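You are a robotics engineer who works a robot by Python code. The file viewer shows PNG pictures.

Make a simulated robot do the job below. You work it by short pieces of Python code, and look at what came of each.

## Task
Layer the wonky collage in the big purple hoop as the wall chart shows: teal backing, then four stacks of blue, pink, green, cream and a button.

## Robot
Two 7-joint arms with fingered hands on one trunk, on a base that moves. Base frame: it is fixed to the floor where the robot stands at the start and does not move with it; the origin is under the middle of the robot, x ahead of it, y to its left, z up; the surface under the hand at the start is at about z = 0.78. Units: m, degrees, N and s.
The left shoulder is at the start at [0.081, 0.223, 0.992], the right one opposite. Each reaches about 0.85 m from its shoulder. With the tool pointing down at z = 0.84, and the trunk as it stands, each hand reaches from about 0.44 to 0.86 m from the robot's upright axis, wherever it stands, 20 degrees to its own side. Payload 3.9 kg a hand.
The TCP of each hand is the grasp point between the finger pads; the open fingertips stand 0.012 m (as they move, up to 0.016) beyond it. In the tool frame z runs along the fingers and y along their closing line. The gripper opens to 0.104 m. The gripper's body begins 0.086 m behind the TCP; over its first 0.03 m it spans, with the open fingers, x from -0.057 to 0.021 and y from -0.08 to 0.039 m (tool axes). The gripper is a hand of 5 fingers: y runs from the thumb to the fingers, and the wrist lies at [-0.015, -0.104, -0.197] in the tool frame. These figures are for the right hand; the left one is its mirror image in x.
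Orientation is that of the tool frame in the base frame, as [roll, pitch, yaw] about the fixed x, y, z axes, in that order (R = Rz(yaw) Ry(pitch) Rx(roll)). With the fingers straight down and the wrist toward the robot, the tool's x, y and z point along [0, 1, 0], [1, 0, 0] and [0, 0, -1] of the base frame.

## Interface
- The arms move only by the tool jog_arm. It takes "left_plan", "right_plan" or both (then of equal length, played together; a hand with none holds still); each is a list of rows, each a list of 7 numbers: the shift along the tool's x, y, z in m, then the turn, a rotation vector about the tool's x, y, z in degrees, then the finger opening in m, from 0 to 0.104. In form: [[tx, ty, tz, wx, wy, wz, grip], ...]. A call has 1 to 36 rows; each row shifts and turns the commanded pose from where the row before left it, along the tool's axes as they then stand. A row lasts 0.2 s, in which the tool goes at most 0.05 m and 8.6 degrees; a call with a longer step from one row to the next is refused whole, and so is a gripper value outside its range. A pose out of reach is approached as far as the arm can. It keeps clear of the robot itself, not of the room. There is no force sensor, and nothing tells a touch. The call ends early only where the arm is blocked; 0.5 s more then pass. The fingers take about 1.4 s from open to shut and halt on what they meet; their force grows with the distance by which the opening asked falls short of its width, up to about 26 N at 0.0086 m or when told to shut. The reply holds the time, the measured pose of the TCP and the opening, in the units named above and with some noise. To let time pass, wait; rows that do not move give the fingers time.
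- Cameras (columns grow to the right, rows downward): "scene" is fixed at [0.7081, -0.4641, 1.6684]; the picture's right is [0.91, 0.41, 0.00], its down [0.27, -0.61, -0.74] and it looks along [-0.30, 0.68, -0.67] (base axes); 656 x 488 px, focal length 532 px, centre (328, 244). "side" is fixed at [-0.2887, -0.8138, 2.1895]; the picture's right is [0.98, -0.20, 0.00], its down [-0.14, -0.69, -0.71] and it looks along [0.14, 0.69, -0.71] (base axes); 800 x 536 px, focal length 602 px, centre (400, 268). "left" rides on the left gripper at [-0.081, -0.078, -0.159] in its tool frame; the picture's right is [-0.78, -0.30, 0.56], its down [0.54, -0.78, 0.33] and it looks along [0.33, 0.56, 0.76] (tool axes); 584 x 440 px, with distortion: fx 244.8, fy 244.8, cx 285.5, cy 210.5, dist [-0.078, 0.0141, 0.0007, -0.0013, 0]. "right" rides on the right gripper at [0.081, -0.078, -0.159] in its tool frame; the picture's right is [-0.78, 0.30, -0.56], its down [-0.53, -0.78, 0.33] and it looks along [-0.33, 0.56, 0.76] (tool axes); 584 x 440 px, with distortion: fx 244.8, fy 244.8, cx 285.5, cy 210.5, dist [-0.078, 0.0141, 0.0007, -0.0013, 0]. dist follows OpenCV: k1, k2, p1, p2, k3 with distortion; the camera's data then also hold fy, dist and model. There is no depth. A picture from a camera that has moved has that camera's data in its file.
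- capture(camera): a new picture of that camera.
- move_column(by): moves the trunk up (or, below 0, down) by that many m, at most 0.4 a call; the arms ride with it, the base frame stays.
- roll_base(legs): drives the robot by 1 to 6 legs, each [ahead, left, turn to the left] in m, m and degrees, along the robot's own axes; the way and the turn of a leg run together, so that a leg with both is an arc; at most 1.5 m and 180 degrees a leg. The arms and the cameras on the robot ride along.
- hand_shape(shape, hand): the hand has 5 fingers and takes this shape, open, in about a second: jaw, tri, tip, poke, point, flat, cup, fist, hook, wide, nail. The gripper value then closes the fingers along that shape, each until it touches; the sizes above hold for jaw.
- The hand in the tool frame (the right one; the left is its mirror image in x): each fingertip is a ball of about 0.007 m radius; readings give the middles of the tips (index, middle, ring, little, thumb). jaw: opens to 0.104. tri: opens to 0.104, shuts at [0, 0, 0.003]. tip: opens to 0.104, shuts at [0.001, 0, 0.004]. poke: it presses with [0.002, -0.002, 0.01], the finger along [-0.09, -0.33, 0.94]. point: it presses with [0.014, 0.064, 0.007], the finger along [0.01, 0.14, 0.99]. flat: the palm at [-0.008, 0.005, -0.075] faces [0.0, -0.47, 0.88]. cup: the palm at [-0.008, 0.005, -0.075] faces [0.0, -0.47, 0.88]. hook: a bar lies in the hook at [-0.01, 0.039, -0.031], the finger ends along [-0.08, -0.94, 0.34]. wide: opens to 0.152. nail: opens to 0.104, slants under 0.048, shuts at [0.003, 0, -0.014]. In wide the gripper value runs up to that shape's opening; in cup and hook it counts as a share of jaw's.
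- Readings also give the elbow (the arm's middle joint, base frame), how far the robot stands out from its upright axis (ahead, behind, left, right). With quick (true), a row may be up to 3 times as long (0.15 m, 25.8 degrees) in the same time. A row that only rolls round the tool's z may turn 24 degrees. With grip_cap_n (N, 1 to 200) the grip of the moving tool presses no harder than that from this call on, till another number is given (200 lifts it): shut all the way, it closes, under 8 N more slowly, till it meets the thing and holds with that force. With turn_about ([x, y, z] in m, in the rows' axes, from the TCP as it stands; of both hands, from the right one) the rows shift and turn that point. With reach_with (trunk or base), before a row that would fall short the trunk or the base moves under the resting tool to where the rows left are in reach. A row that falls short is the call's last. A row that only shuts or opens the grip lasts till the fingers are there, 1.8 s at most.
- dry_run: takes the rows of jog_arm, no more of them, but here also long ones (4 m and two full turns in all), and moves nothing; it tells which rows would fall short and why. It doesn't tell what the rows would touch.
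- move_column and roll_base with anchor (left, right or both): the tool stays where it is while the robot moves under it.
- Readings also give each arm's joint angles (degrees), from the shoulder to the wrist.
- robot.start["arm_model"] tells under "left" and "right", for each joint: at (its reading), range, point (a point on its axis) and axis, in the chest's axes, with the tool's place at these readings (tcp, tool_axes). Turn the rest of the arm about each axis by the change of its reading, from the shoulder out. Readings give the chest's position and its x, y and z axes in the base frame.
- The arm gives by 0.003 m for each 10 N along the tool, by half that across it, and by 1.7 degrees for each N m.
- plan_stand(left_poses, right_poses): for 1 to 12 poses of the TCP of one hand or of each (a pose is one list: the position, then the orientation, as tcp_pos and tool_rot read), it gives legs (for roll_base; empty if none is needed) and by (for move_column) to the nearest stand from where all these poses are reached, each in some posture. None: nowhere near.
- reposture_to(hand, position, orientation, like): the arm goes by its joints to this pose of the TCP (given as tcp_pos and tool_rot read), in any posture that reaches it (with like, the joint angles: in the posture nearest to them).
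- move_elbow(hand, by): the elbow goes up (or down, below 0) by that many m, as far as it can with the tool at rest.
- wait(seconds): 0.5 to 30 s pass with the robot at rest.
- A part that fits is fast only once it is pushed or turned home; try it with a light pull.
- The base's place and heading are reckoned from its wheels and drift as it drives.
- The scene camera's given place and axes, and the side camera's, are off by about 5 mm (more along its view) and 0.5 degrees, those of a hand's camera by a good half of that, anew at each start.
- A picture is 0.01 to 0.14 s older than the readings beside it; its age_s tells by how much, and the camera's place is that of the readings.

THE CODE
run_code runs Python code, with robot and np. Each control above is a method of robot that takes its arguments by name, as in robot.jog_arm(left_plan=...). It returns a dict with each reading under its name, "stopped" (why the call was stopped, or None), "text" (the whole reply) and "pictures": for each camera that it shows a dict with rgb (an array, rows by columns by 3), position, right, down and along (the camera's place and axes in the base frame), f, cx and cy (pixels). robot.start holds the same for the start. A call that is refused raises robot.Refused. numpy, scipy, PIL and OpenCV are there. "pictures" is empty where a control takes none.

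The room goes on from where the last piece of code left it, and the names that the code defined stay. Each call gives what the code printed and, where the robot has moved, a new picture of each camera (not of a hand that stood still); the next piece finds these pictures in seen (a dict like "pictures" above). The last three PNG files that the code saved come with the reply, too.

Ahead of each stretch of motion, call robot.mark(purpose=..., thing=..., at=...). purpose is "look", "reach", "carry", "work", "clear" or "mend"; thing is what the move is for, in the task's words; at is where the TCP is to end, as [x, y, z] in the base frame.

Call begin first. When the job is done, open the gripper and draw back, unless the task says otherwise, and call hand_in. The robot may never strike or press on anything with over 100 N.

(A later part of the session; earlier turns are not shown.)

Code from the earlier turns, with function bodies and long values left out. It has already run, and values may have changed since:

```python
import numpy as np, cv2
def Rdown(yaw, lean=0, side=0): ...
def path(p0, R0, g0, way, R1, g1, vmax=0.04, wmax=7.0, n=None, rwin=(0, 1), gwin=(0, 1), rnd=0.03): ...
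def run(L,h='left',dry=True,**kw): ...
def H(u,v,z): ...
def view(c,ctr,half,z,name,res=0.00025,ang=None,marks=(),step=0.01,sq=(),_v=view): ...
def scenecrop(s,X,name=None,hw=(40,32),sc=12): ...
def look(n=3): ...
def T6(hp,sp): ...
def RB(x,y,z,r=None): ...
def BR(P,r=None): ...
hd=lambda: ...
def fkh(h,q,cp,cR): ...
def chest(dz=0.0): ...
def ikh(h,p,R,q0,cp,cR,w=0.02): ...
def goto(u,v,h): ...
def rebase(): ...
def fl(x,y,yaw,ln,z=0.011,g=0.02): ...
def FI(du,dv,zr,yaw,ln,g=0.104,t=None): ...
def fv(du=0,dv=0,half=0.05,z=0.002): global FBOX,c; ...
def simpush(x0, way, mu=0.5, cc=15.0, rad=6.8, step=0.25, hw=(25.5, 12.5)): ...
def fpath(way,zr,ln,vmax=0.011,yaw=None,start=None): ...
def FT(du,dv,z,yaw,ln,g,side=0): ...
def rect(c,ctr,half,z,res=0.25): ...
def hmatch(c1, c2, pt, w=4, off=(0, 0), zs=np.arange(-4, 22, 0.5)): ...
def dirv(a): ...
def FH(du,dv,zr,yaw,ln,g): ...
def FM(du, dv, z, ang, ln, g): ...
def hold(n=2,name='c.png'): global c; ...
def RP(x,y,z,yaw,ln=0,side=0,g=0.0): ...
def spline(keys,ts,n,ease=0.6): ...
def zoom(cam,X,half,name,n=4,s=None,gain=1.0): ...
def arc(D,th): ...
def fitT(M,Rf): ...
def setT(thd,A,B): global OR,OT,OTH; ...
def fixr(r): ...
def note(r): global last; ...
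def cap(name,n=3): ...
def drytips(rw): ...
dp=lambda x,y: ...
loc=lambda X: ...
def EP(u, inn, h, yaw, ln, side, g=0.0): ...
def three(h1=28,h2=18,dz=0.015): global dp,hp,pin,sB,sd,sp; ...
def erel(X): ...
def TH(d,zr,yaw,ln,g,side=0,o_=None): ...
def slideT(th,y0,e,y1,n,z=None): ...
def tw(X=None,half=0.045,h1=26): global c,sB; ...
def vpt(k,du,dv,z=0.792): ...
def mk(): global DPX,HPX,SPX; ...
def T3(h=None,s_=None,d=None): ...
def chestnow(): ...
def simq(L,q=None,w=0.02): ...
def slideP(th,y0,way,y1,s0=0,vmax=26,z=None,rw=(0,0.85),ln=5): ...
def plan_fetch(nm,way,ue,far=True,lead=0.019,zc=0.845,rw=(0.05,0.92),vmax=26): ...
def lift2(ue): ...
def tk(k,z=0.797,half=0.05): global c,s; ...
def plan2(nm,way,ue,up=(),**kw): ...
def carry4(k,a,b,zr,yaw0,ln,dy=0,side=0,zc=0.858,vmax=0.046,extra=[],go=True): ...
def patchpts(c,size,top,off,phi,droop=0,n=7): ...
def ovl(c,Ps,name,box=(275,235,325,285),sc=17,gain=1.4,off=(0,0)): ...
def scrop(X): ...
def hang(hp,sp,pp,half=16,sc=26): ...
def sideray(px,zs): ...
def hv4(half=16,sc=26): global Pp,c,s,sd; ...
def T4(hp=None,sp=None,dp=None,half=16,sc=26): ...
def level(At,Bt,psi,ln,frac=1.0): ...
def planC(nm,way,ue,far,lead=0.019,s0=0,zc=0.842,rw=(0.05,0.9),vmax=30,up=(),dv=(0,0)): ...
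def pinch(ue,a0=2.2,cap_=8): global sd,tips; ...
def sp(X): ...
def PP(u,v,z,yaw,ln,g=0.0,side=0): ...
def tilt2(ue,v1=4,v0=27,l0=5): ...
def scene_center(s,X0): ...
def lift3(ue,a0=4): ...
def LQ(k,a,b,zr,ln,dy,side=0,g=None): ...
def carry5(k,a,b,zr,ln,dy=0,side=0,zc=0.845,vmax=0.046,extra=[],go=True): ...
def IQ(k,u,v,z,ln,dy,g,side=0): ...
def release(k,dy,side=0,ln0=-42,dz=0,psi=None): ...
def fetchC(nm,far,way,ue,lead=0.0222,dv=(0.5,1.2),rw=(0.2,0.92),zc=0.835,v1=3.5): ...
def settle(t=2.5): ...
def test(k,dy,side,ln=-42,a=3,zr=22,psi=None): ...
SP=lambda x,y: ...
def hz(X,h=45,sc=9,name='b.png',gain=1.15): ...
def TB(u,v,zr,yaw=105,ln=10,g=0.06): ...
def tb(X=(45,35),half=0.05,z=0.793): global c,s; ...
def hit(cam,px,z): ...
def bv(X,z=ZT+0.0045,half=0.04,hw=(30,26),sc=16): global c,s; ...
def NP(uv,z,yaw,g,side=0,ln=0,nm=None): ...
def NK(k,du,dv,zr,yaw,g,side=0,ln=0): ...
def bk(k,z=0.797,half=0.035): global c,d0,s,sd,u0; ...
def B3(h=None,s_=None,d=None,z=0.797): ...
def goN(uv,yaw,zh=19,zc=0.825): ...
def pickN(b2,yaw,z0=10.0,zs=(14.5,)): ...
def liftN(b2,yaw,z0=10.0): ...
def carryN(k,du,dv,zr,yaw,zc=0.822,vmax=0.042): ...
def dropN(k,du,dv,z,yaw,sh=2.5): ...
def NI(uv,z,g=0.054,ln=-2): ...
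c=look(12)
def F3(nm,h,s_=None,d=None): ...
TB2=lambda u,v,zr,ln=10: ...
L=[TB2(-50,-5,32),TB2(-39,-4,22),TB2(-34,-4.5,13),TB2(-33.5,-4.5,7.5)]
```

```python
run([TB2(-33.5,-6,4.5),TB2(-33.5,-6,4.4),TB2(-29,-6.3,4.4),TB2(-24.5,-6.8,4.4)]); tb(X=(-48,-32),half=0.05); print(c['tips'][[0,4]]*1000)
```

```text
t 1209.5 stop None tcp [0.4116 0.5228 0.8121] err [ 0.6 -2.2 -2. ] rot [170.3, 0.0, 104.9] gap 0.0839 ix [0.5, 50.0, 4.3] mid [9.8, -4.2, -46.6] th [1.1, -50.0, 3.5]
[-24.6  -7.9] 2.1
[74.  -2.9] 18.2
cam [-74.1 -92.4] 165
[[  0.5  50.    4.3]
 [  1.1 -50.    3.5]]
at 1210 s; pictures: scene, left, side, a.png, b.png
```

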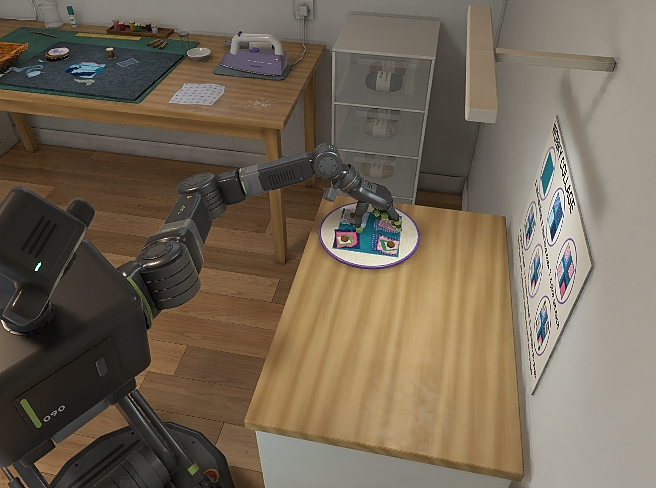

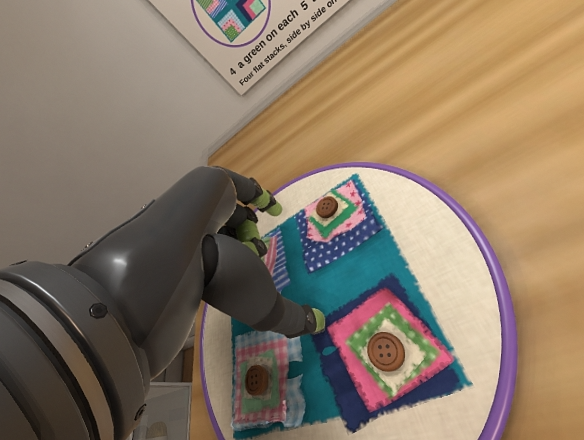

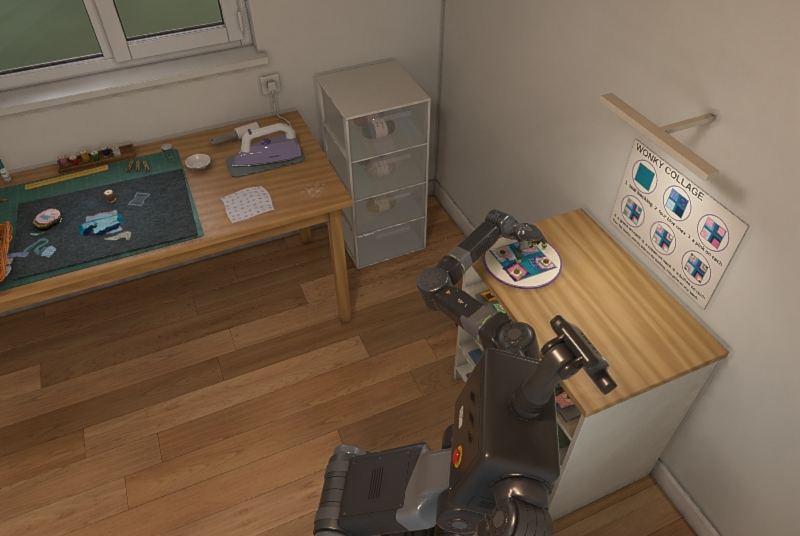

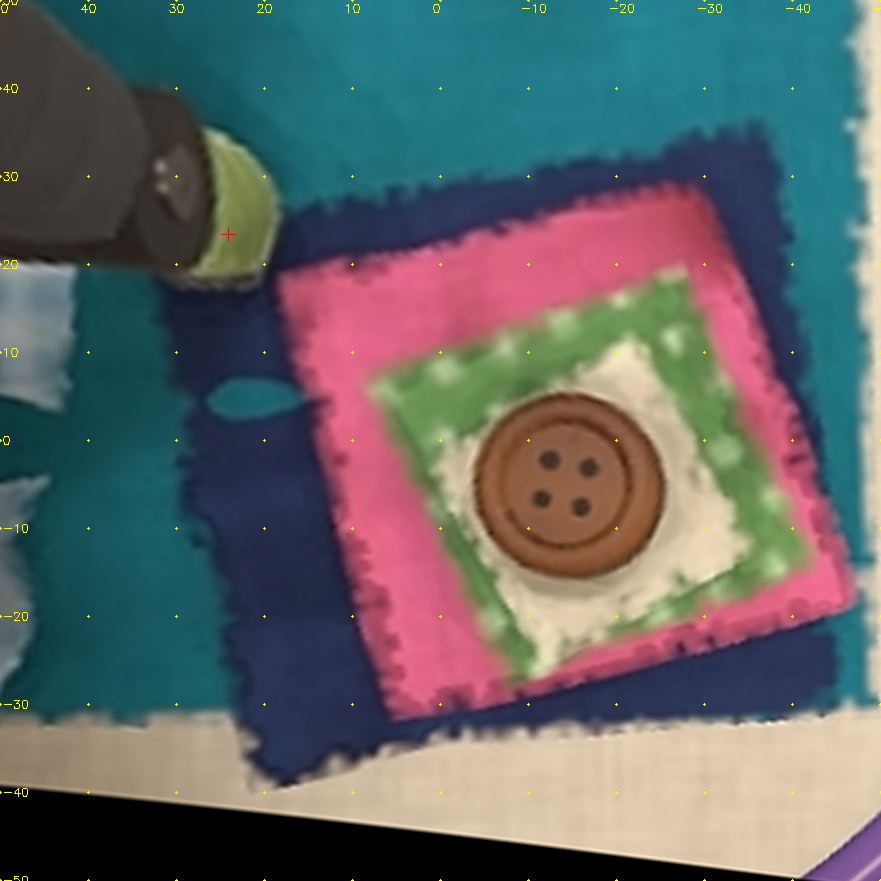

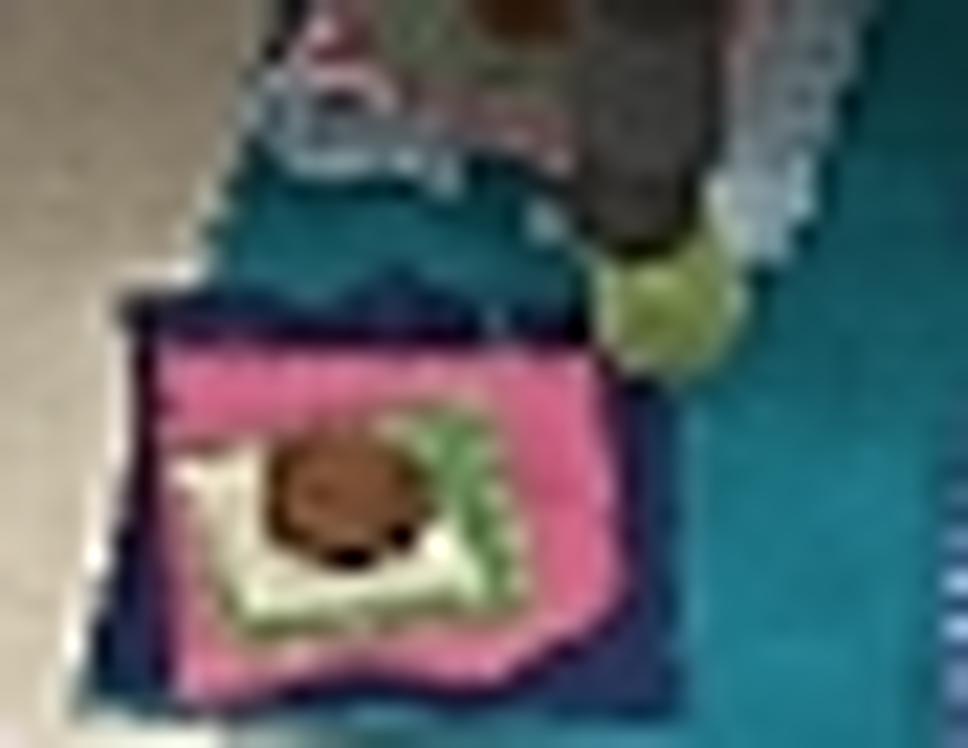

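```python
run([TB2(-29,-6.3,4.6),TB2(-34,-6,4.4),TB2(-34,-6,3.1),TB2(-33.5,-6,3.0),TB2(-29.5,-6.3,3.0)]); tb(X=(-48,-32),half=0.05); print(c['tips'][[0,4]]*1000)
```

```text
t 1210.9 stop None tcp [0.4067 0.5229 0.8102] err [ 0.7 -1.6 -2.5] rot [170.3, 0.0, 105.0] gap 0.084 ix [0.5, 50.0, 4.3] mid [9.8, -4.2, -46.6] th [0.1, -51.5, 3.1]
[-30.1  -8.5] -0.6
[69.9 -2.4] 15.5
cam [-78.2 -91.9] 162
[[  0.5  50.    4.3]
 [  0.1 -51.5   3.1]]
at 1211 s; pictures: scene, left, side, a.png, b.png
```

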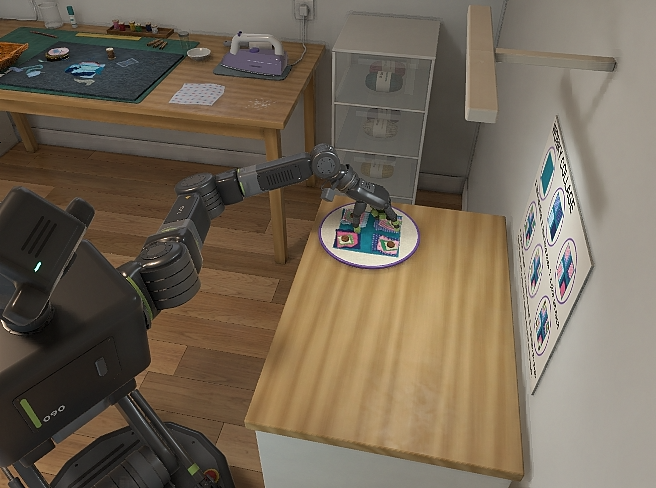

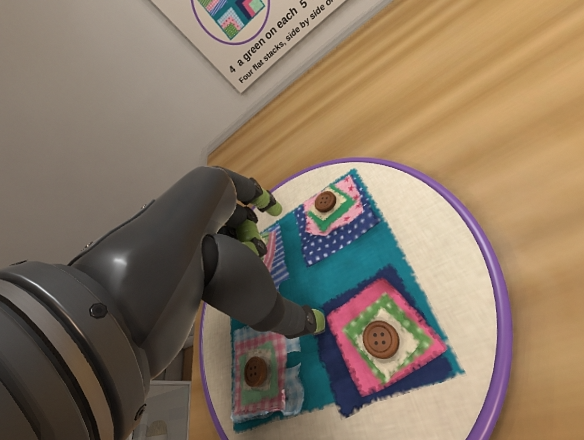

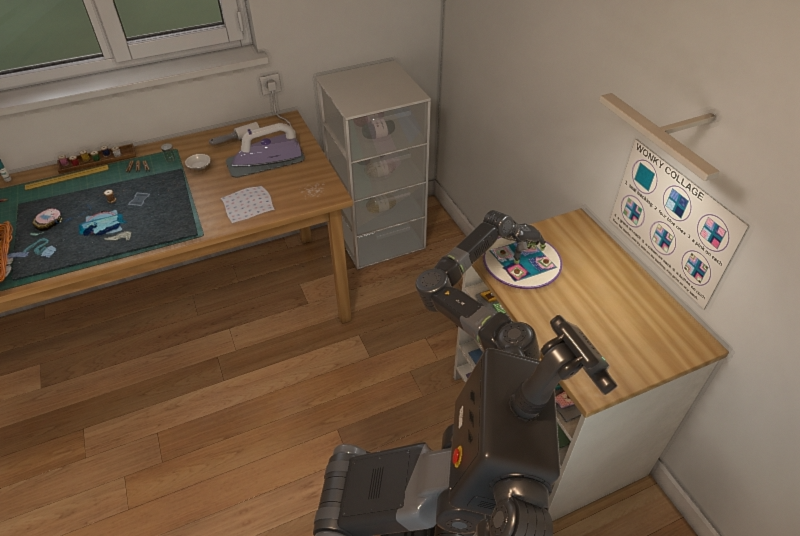

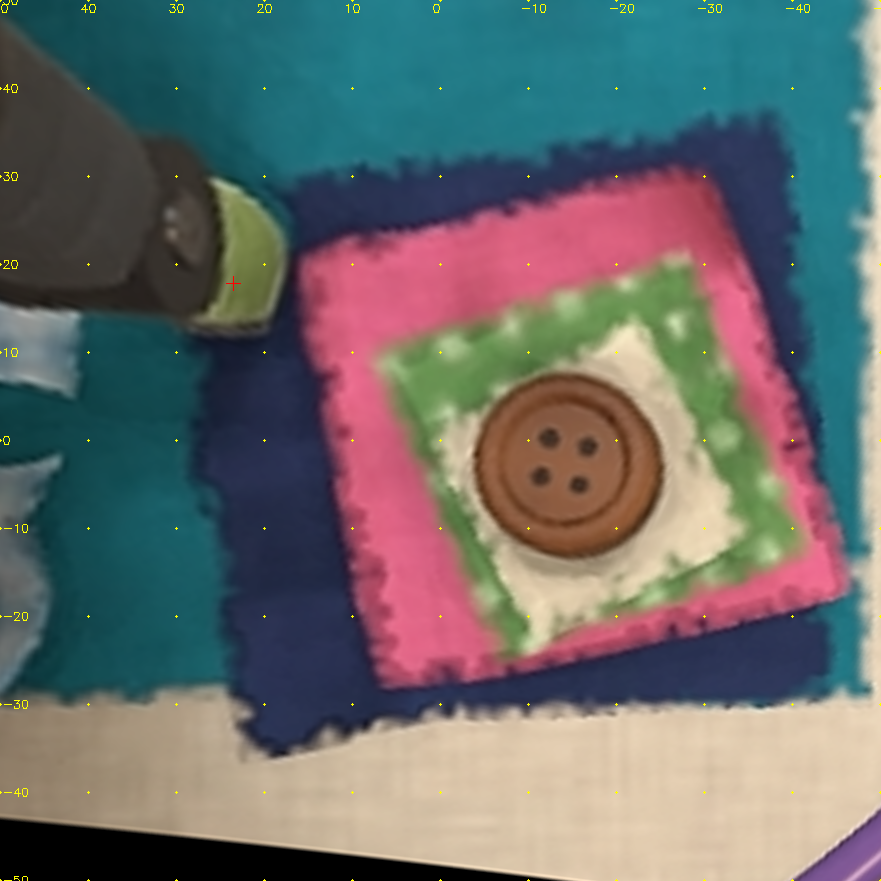

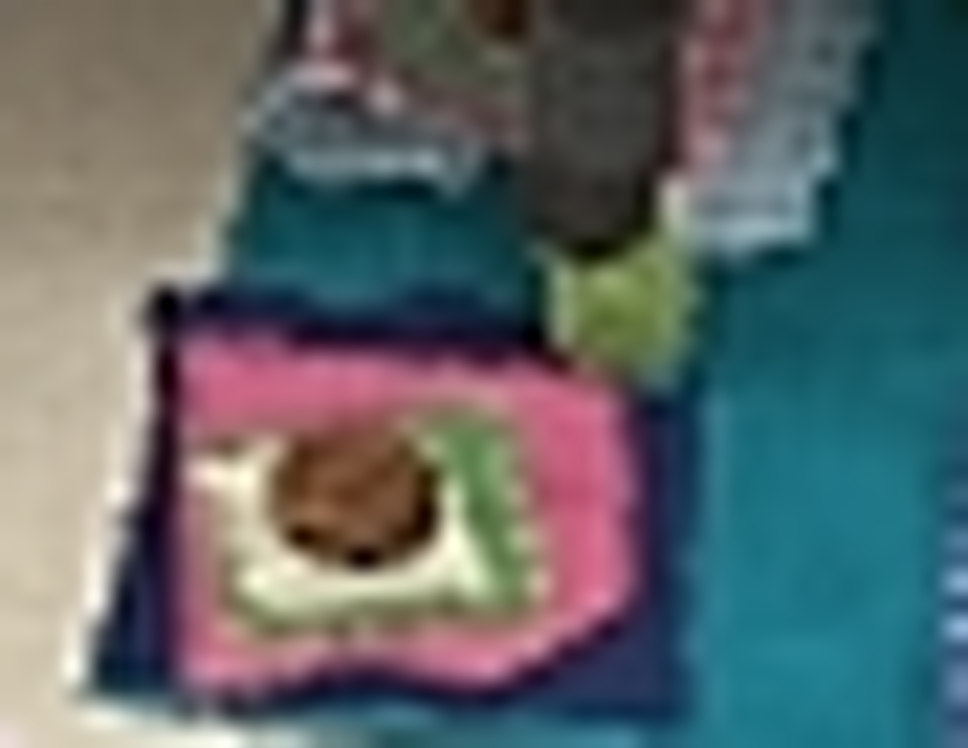

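```python
s2=cap('scene',12); scenecrop(s2,np.array(H(0,0,0.795)),'b.png',hw=(54,38),sc=12)
c=look(10); view(c,np.array(H(0,0,0.795)),0.115,0.792,'a.png',res=0.115/560)
```

```text
at 1211 s; pictures: b.png, a.png
```

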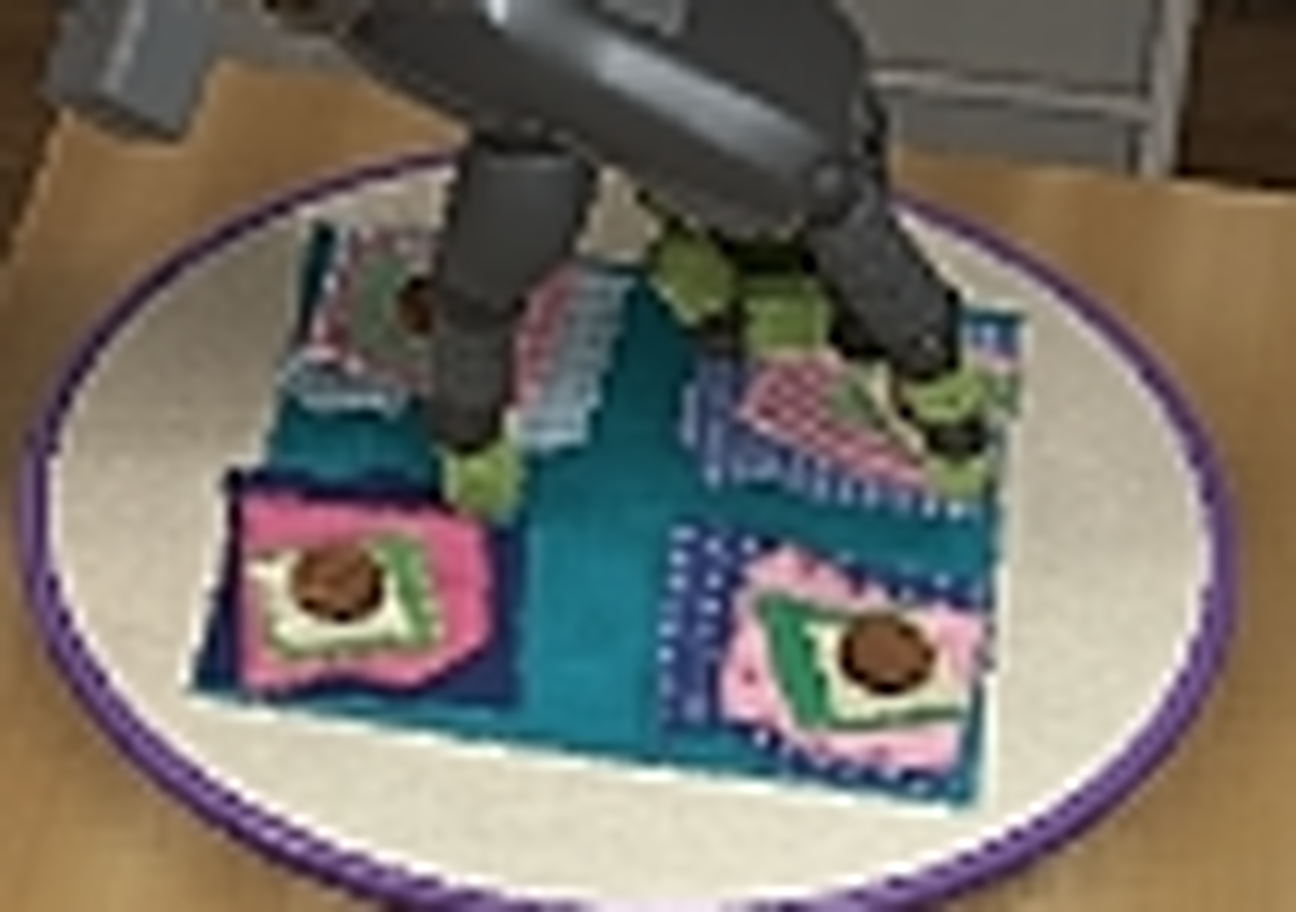

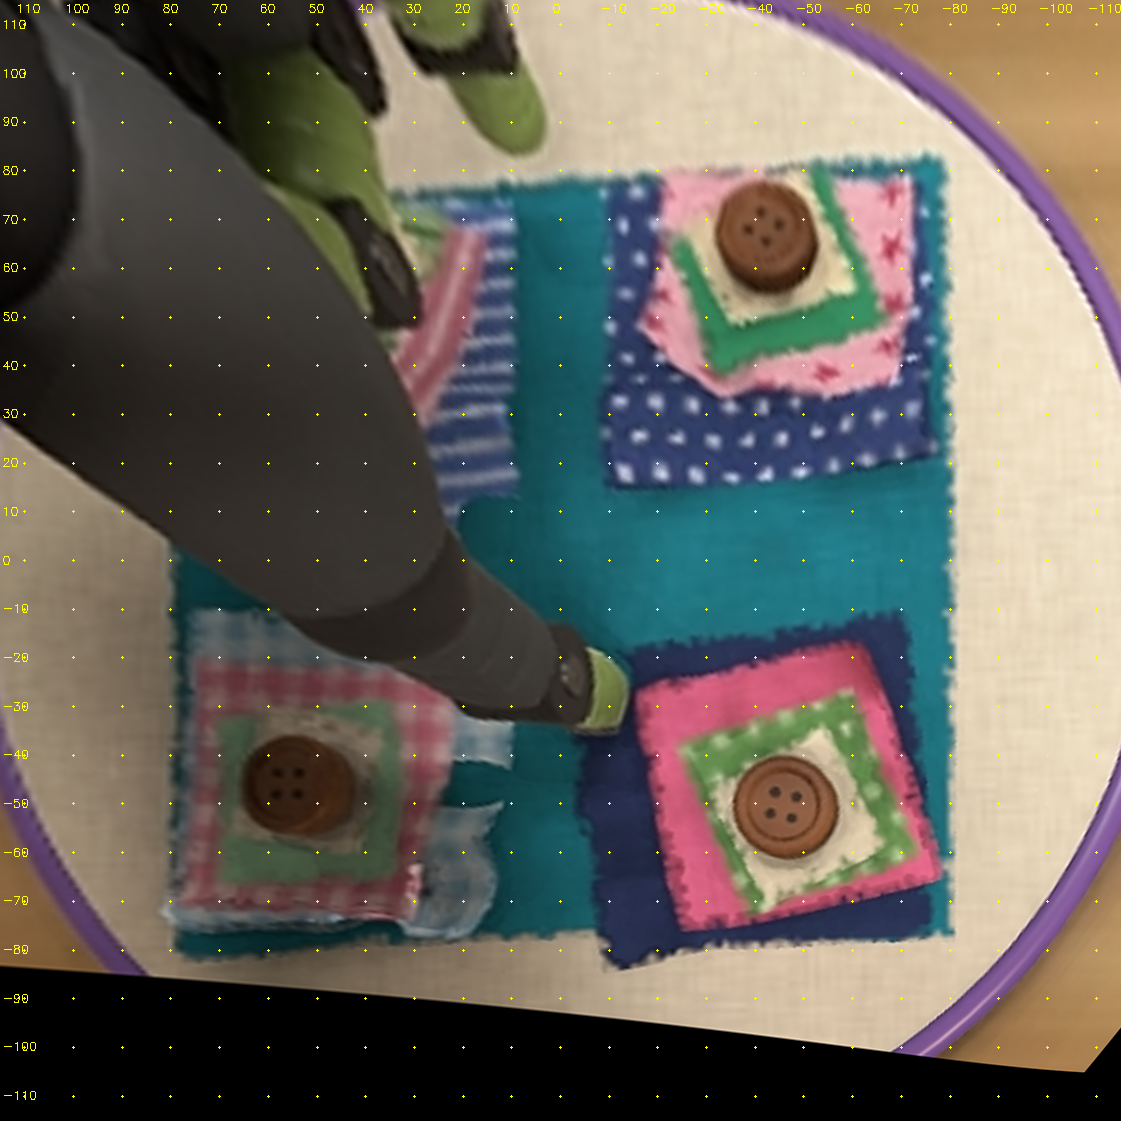

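```python
tb(X=(-48,-32),half=0.06)
```

```text
[-30.1  -8.5] -0.6
[69.9 -2.4] 15.5
cam [-78.2 -91.9] 162
at 1211 s; pictures: a.png, b.png
```

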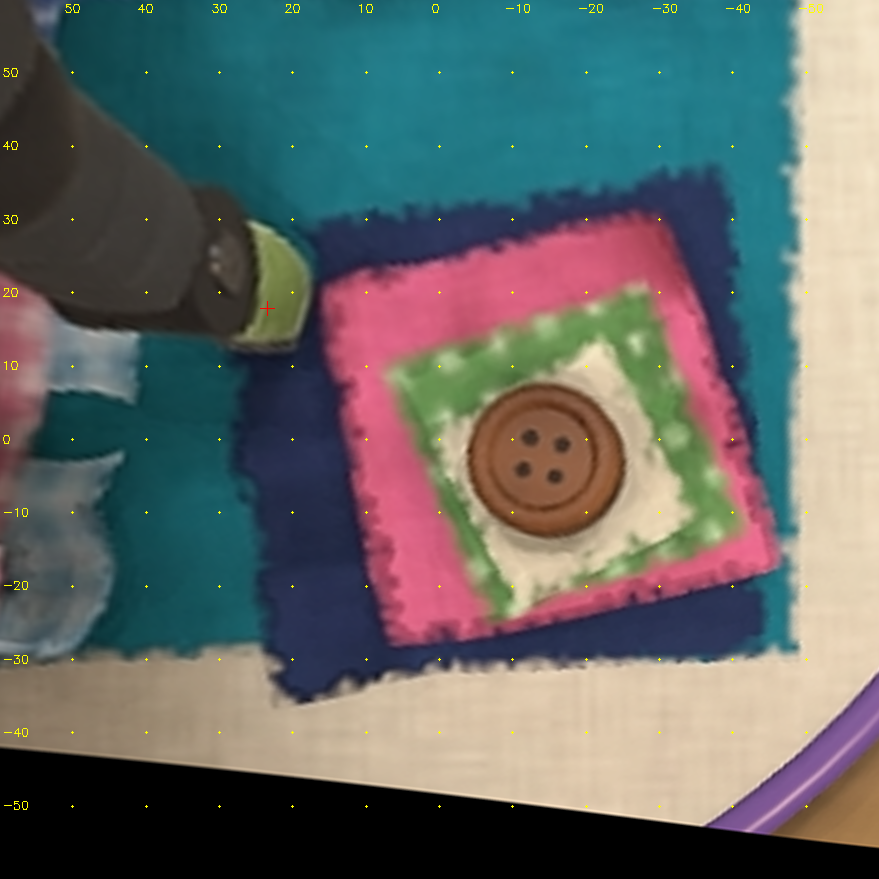

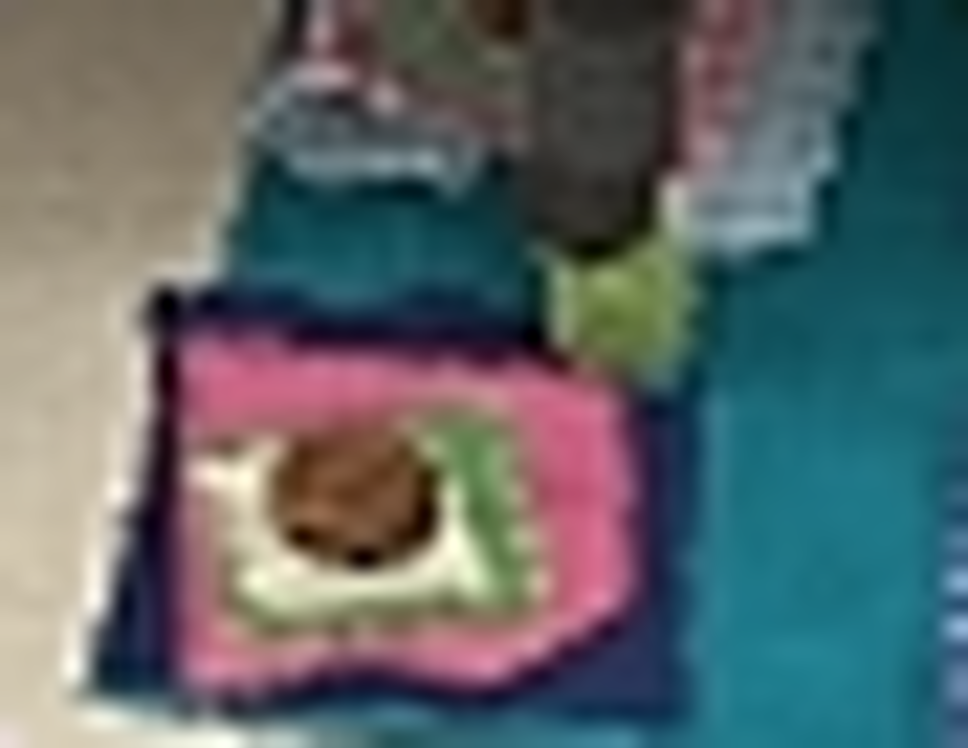

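```python
R1=Rdown(116,-18); e=np.array(H(-0.03,0.098,0.885))
robot.mark(purpose="clear",thing="finished collage",at=[float(x) for x in e])
L=[TB2(-29.5,-6.3,z) for z in (7,14,26)]
p0,R0,g0=L[-1]
L2=path(np.array(p0),R0,g0,[np.array(p0)+[0,0,0.035],e],R1,0.09,rwin=(0.15,1))
print(len(L2), np.array(p0), e)
run(L+L2)
c=look(12); view(c,np.array(H(0,0,0.795)),0.115,0.795,'a.png',res=0.115/620)
s=cap('scene',12); scenecrop(s,np.array(H(0,0,0.797)),'b.png',hw=(70,52),sc=8)
```

```text
7 [0.40598877 0.52449978 0.83568024] [0.33699583 0.61384631 0.885     ]
t 1213.3 stop None tcp [0.3381 0.6096 0.8843] err [ 1.1 -4.2 -0.7] rot [-161.9, 0.3, 116.1] gap 0.0875 ix [-0.4, 51.9, 3.3] mid [9.8, -4.2, -46.6] th [0.2, -53.4, 3.1]
at 1213 s; pictures: scene, left, side, a.png, b.png
```

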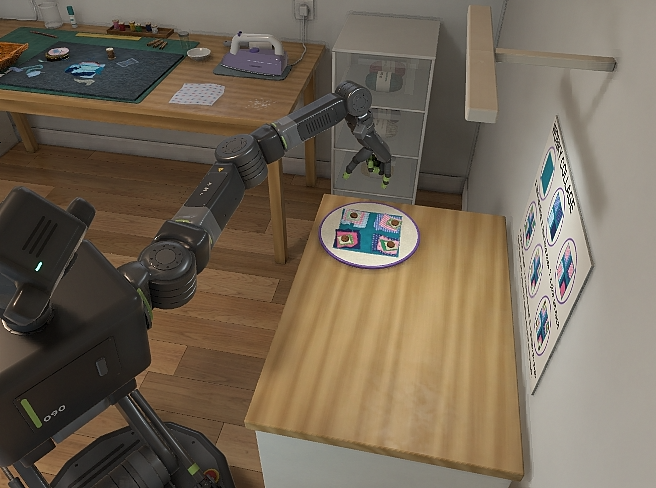

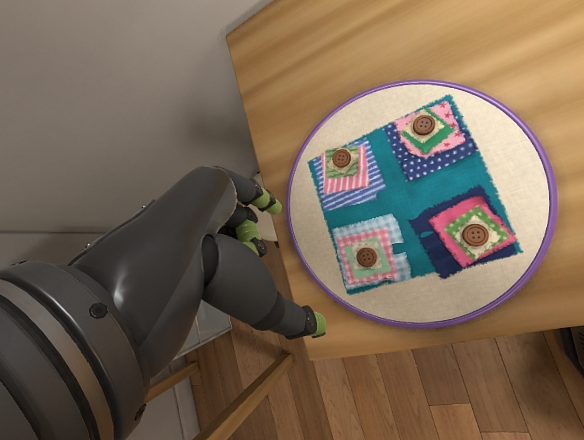

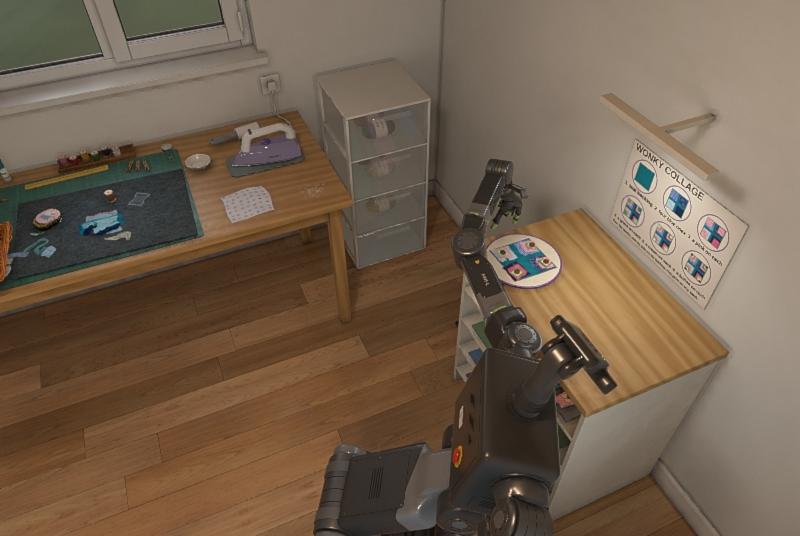

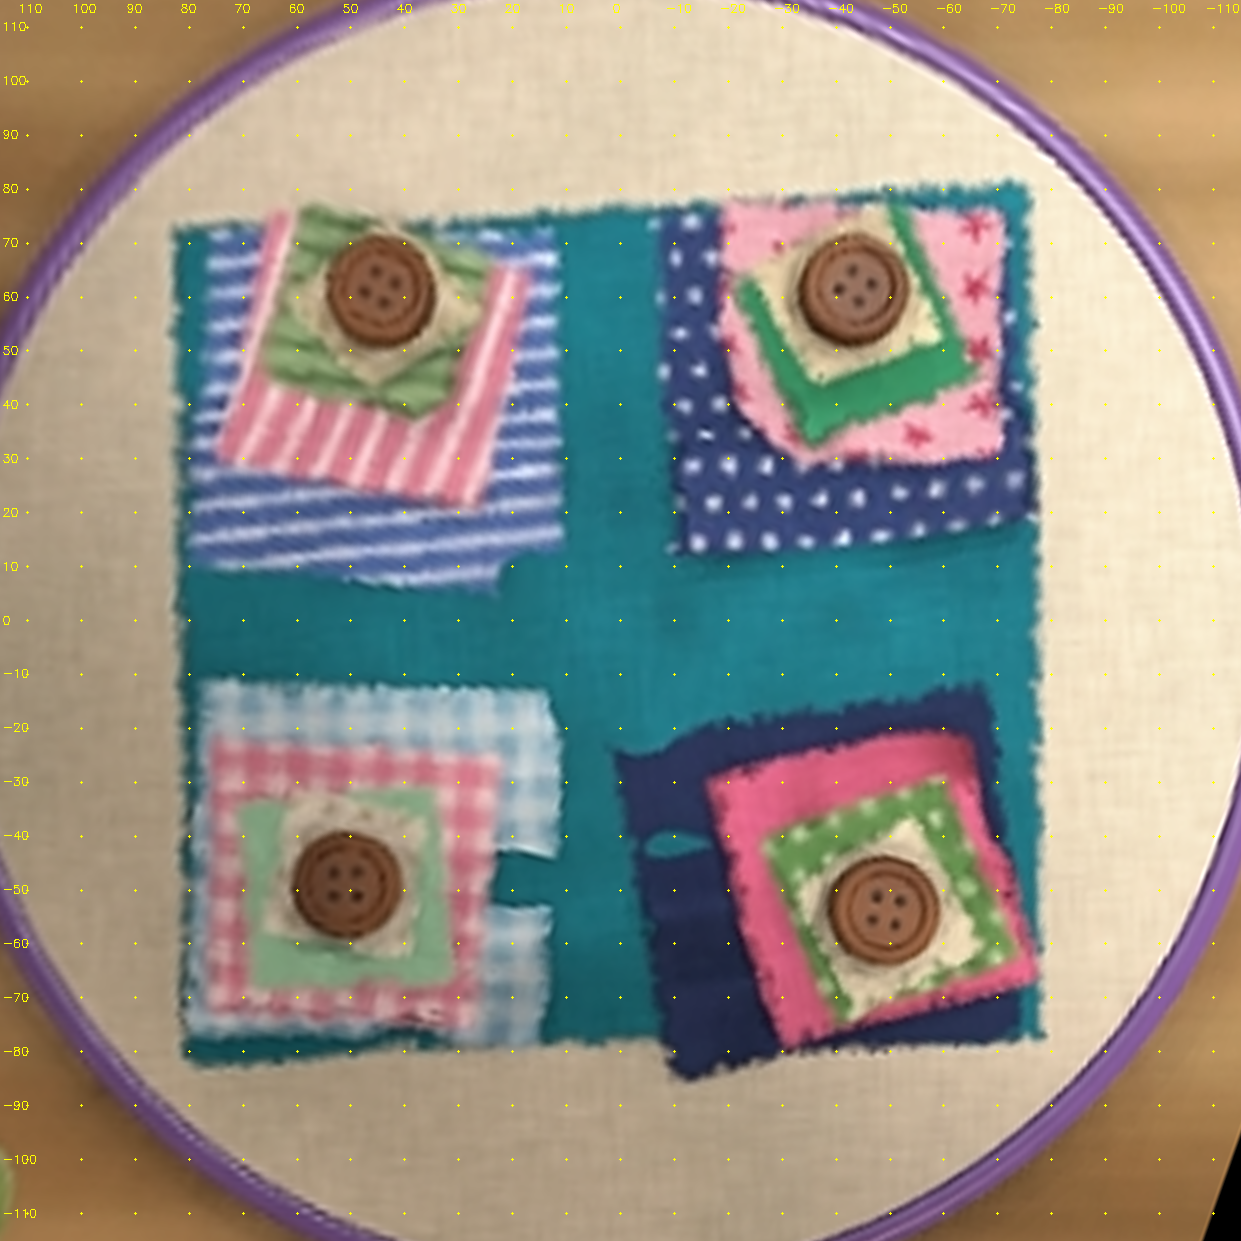

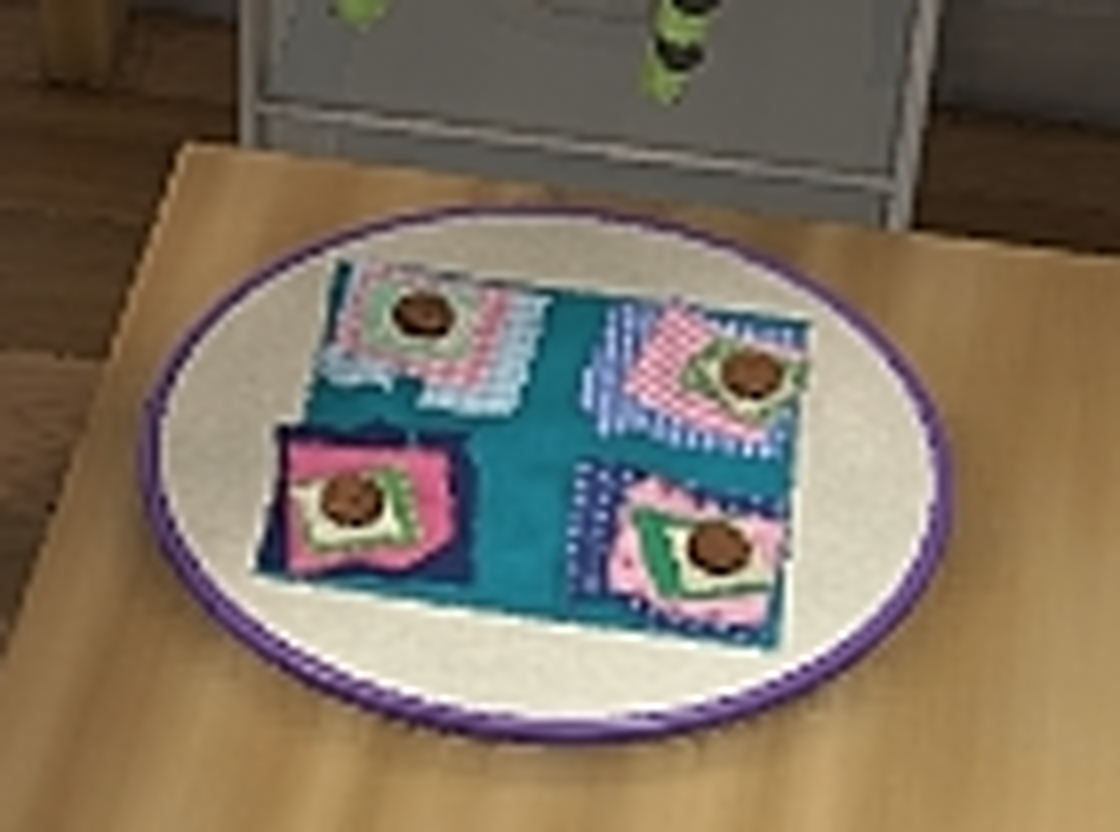

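```python
import time
time.sleep(2.0)
s2=cap('scene',12); scenecrop(s2,np.array(H(0,0,0.797)),'b.png',hw=(70,52),sc=8)
d=np.abs(s2['rgb'].astype(float)-s['rgb'].astype(float)).mean(2)[200:272,315:425]
print(d.mean(), d.max())
```

```text
0.24789562289562286 1.3333333333333333
at 1213 s; pictures: b.png
```

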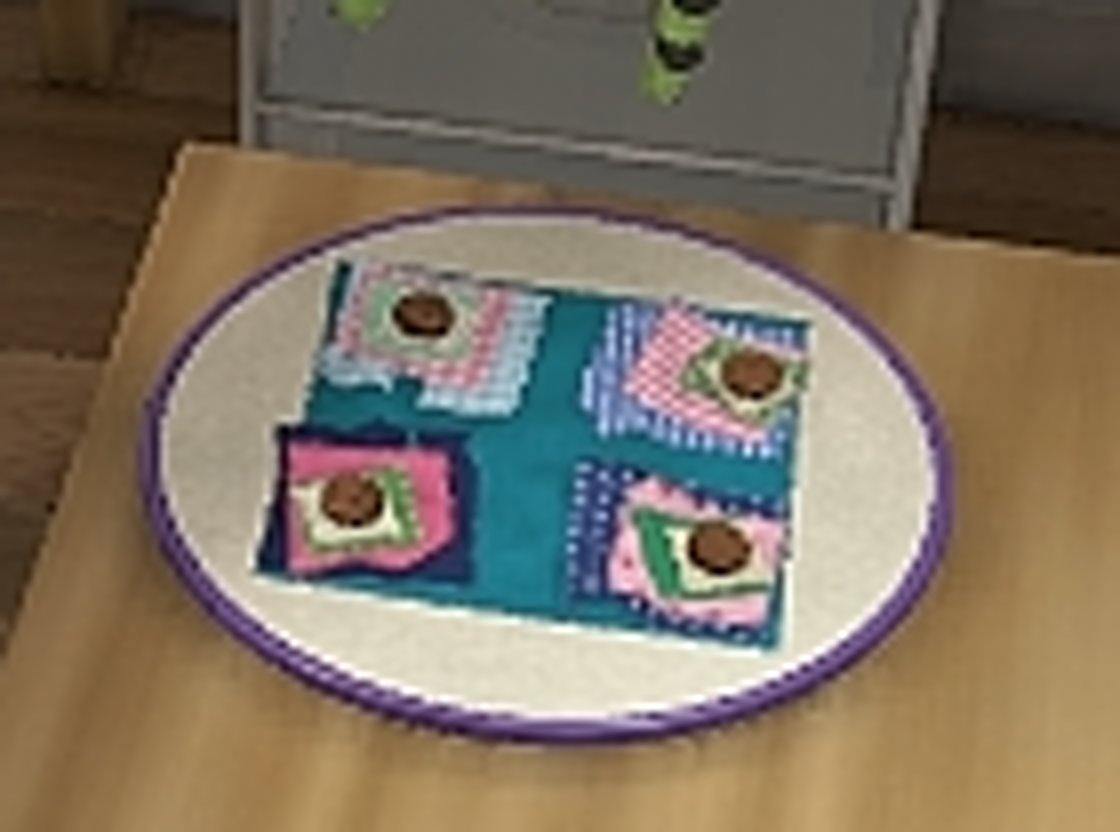

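Request:
hand_in()

```text
Handed in.
```

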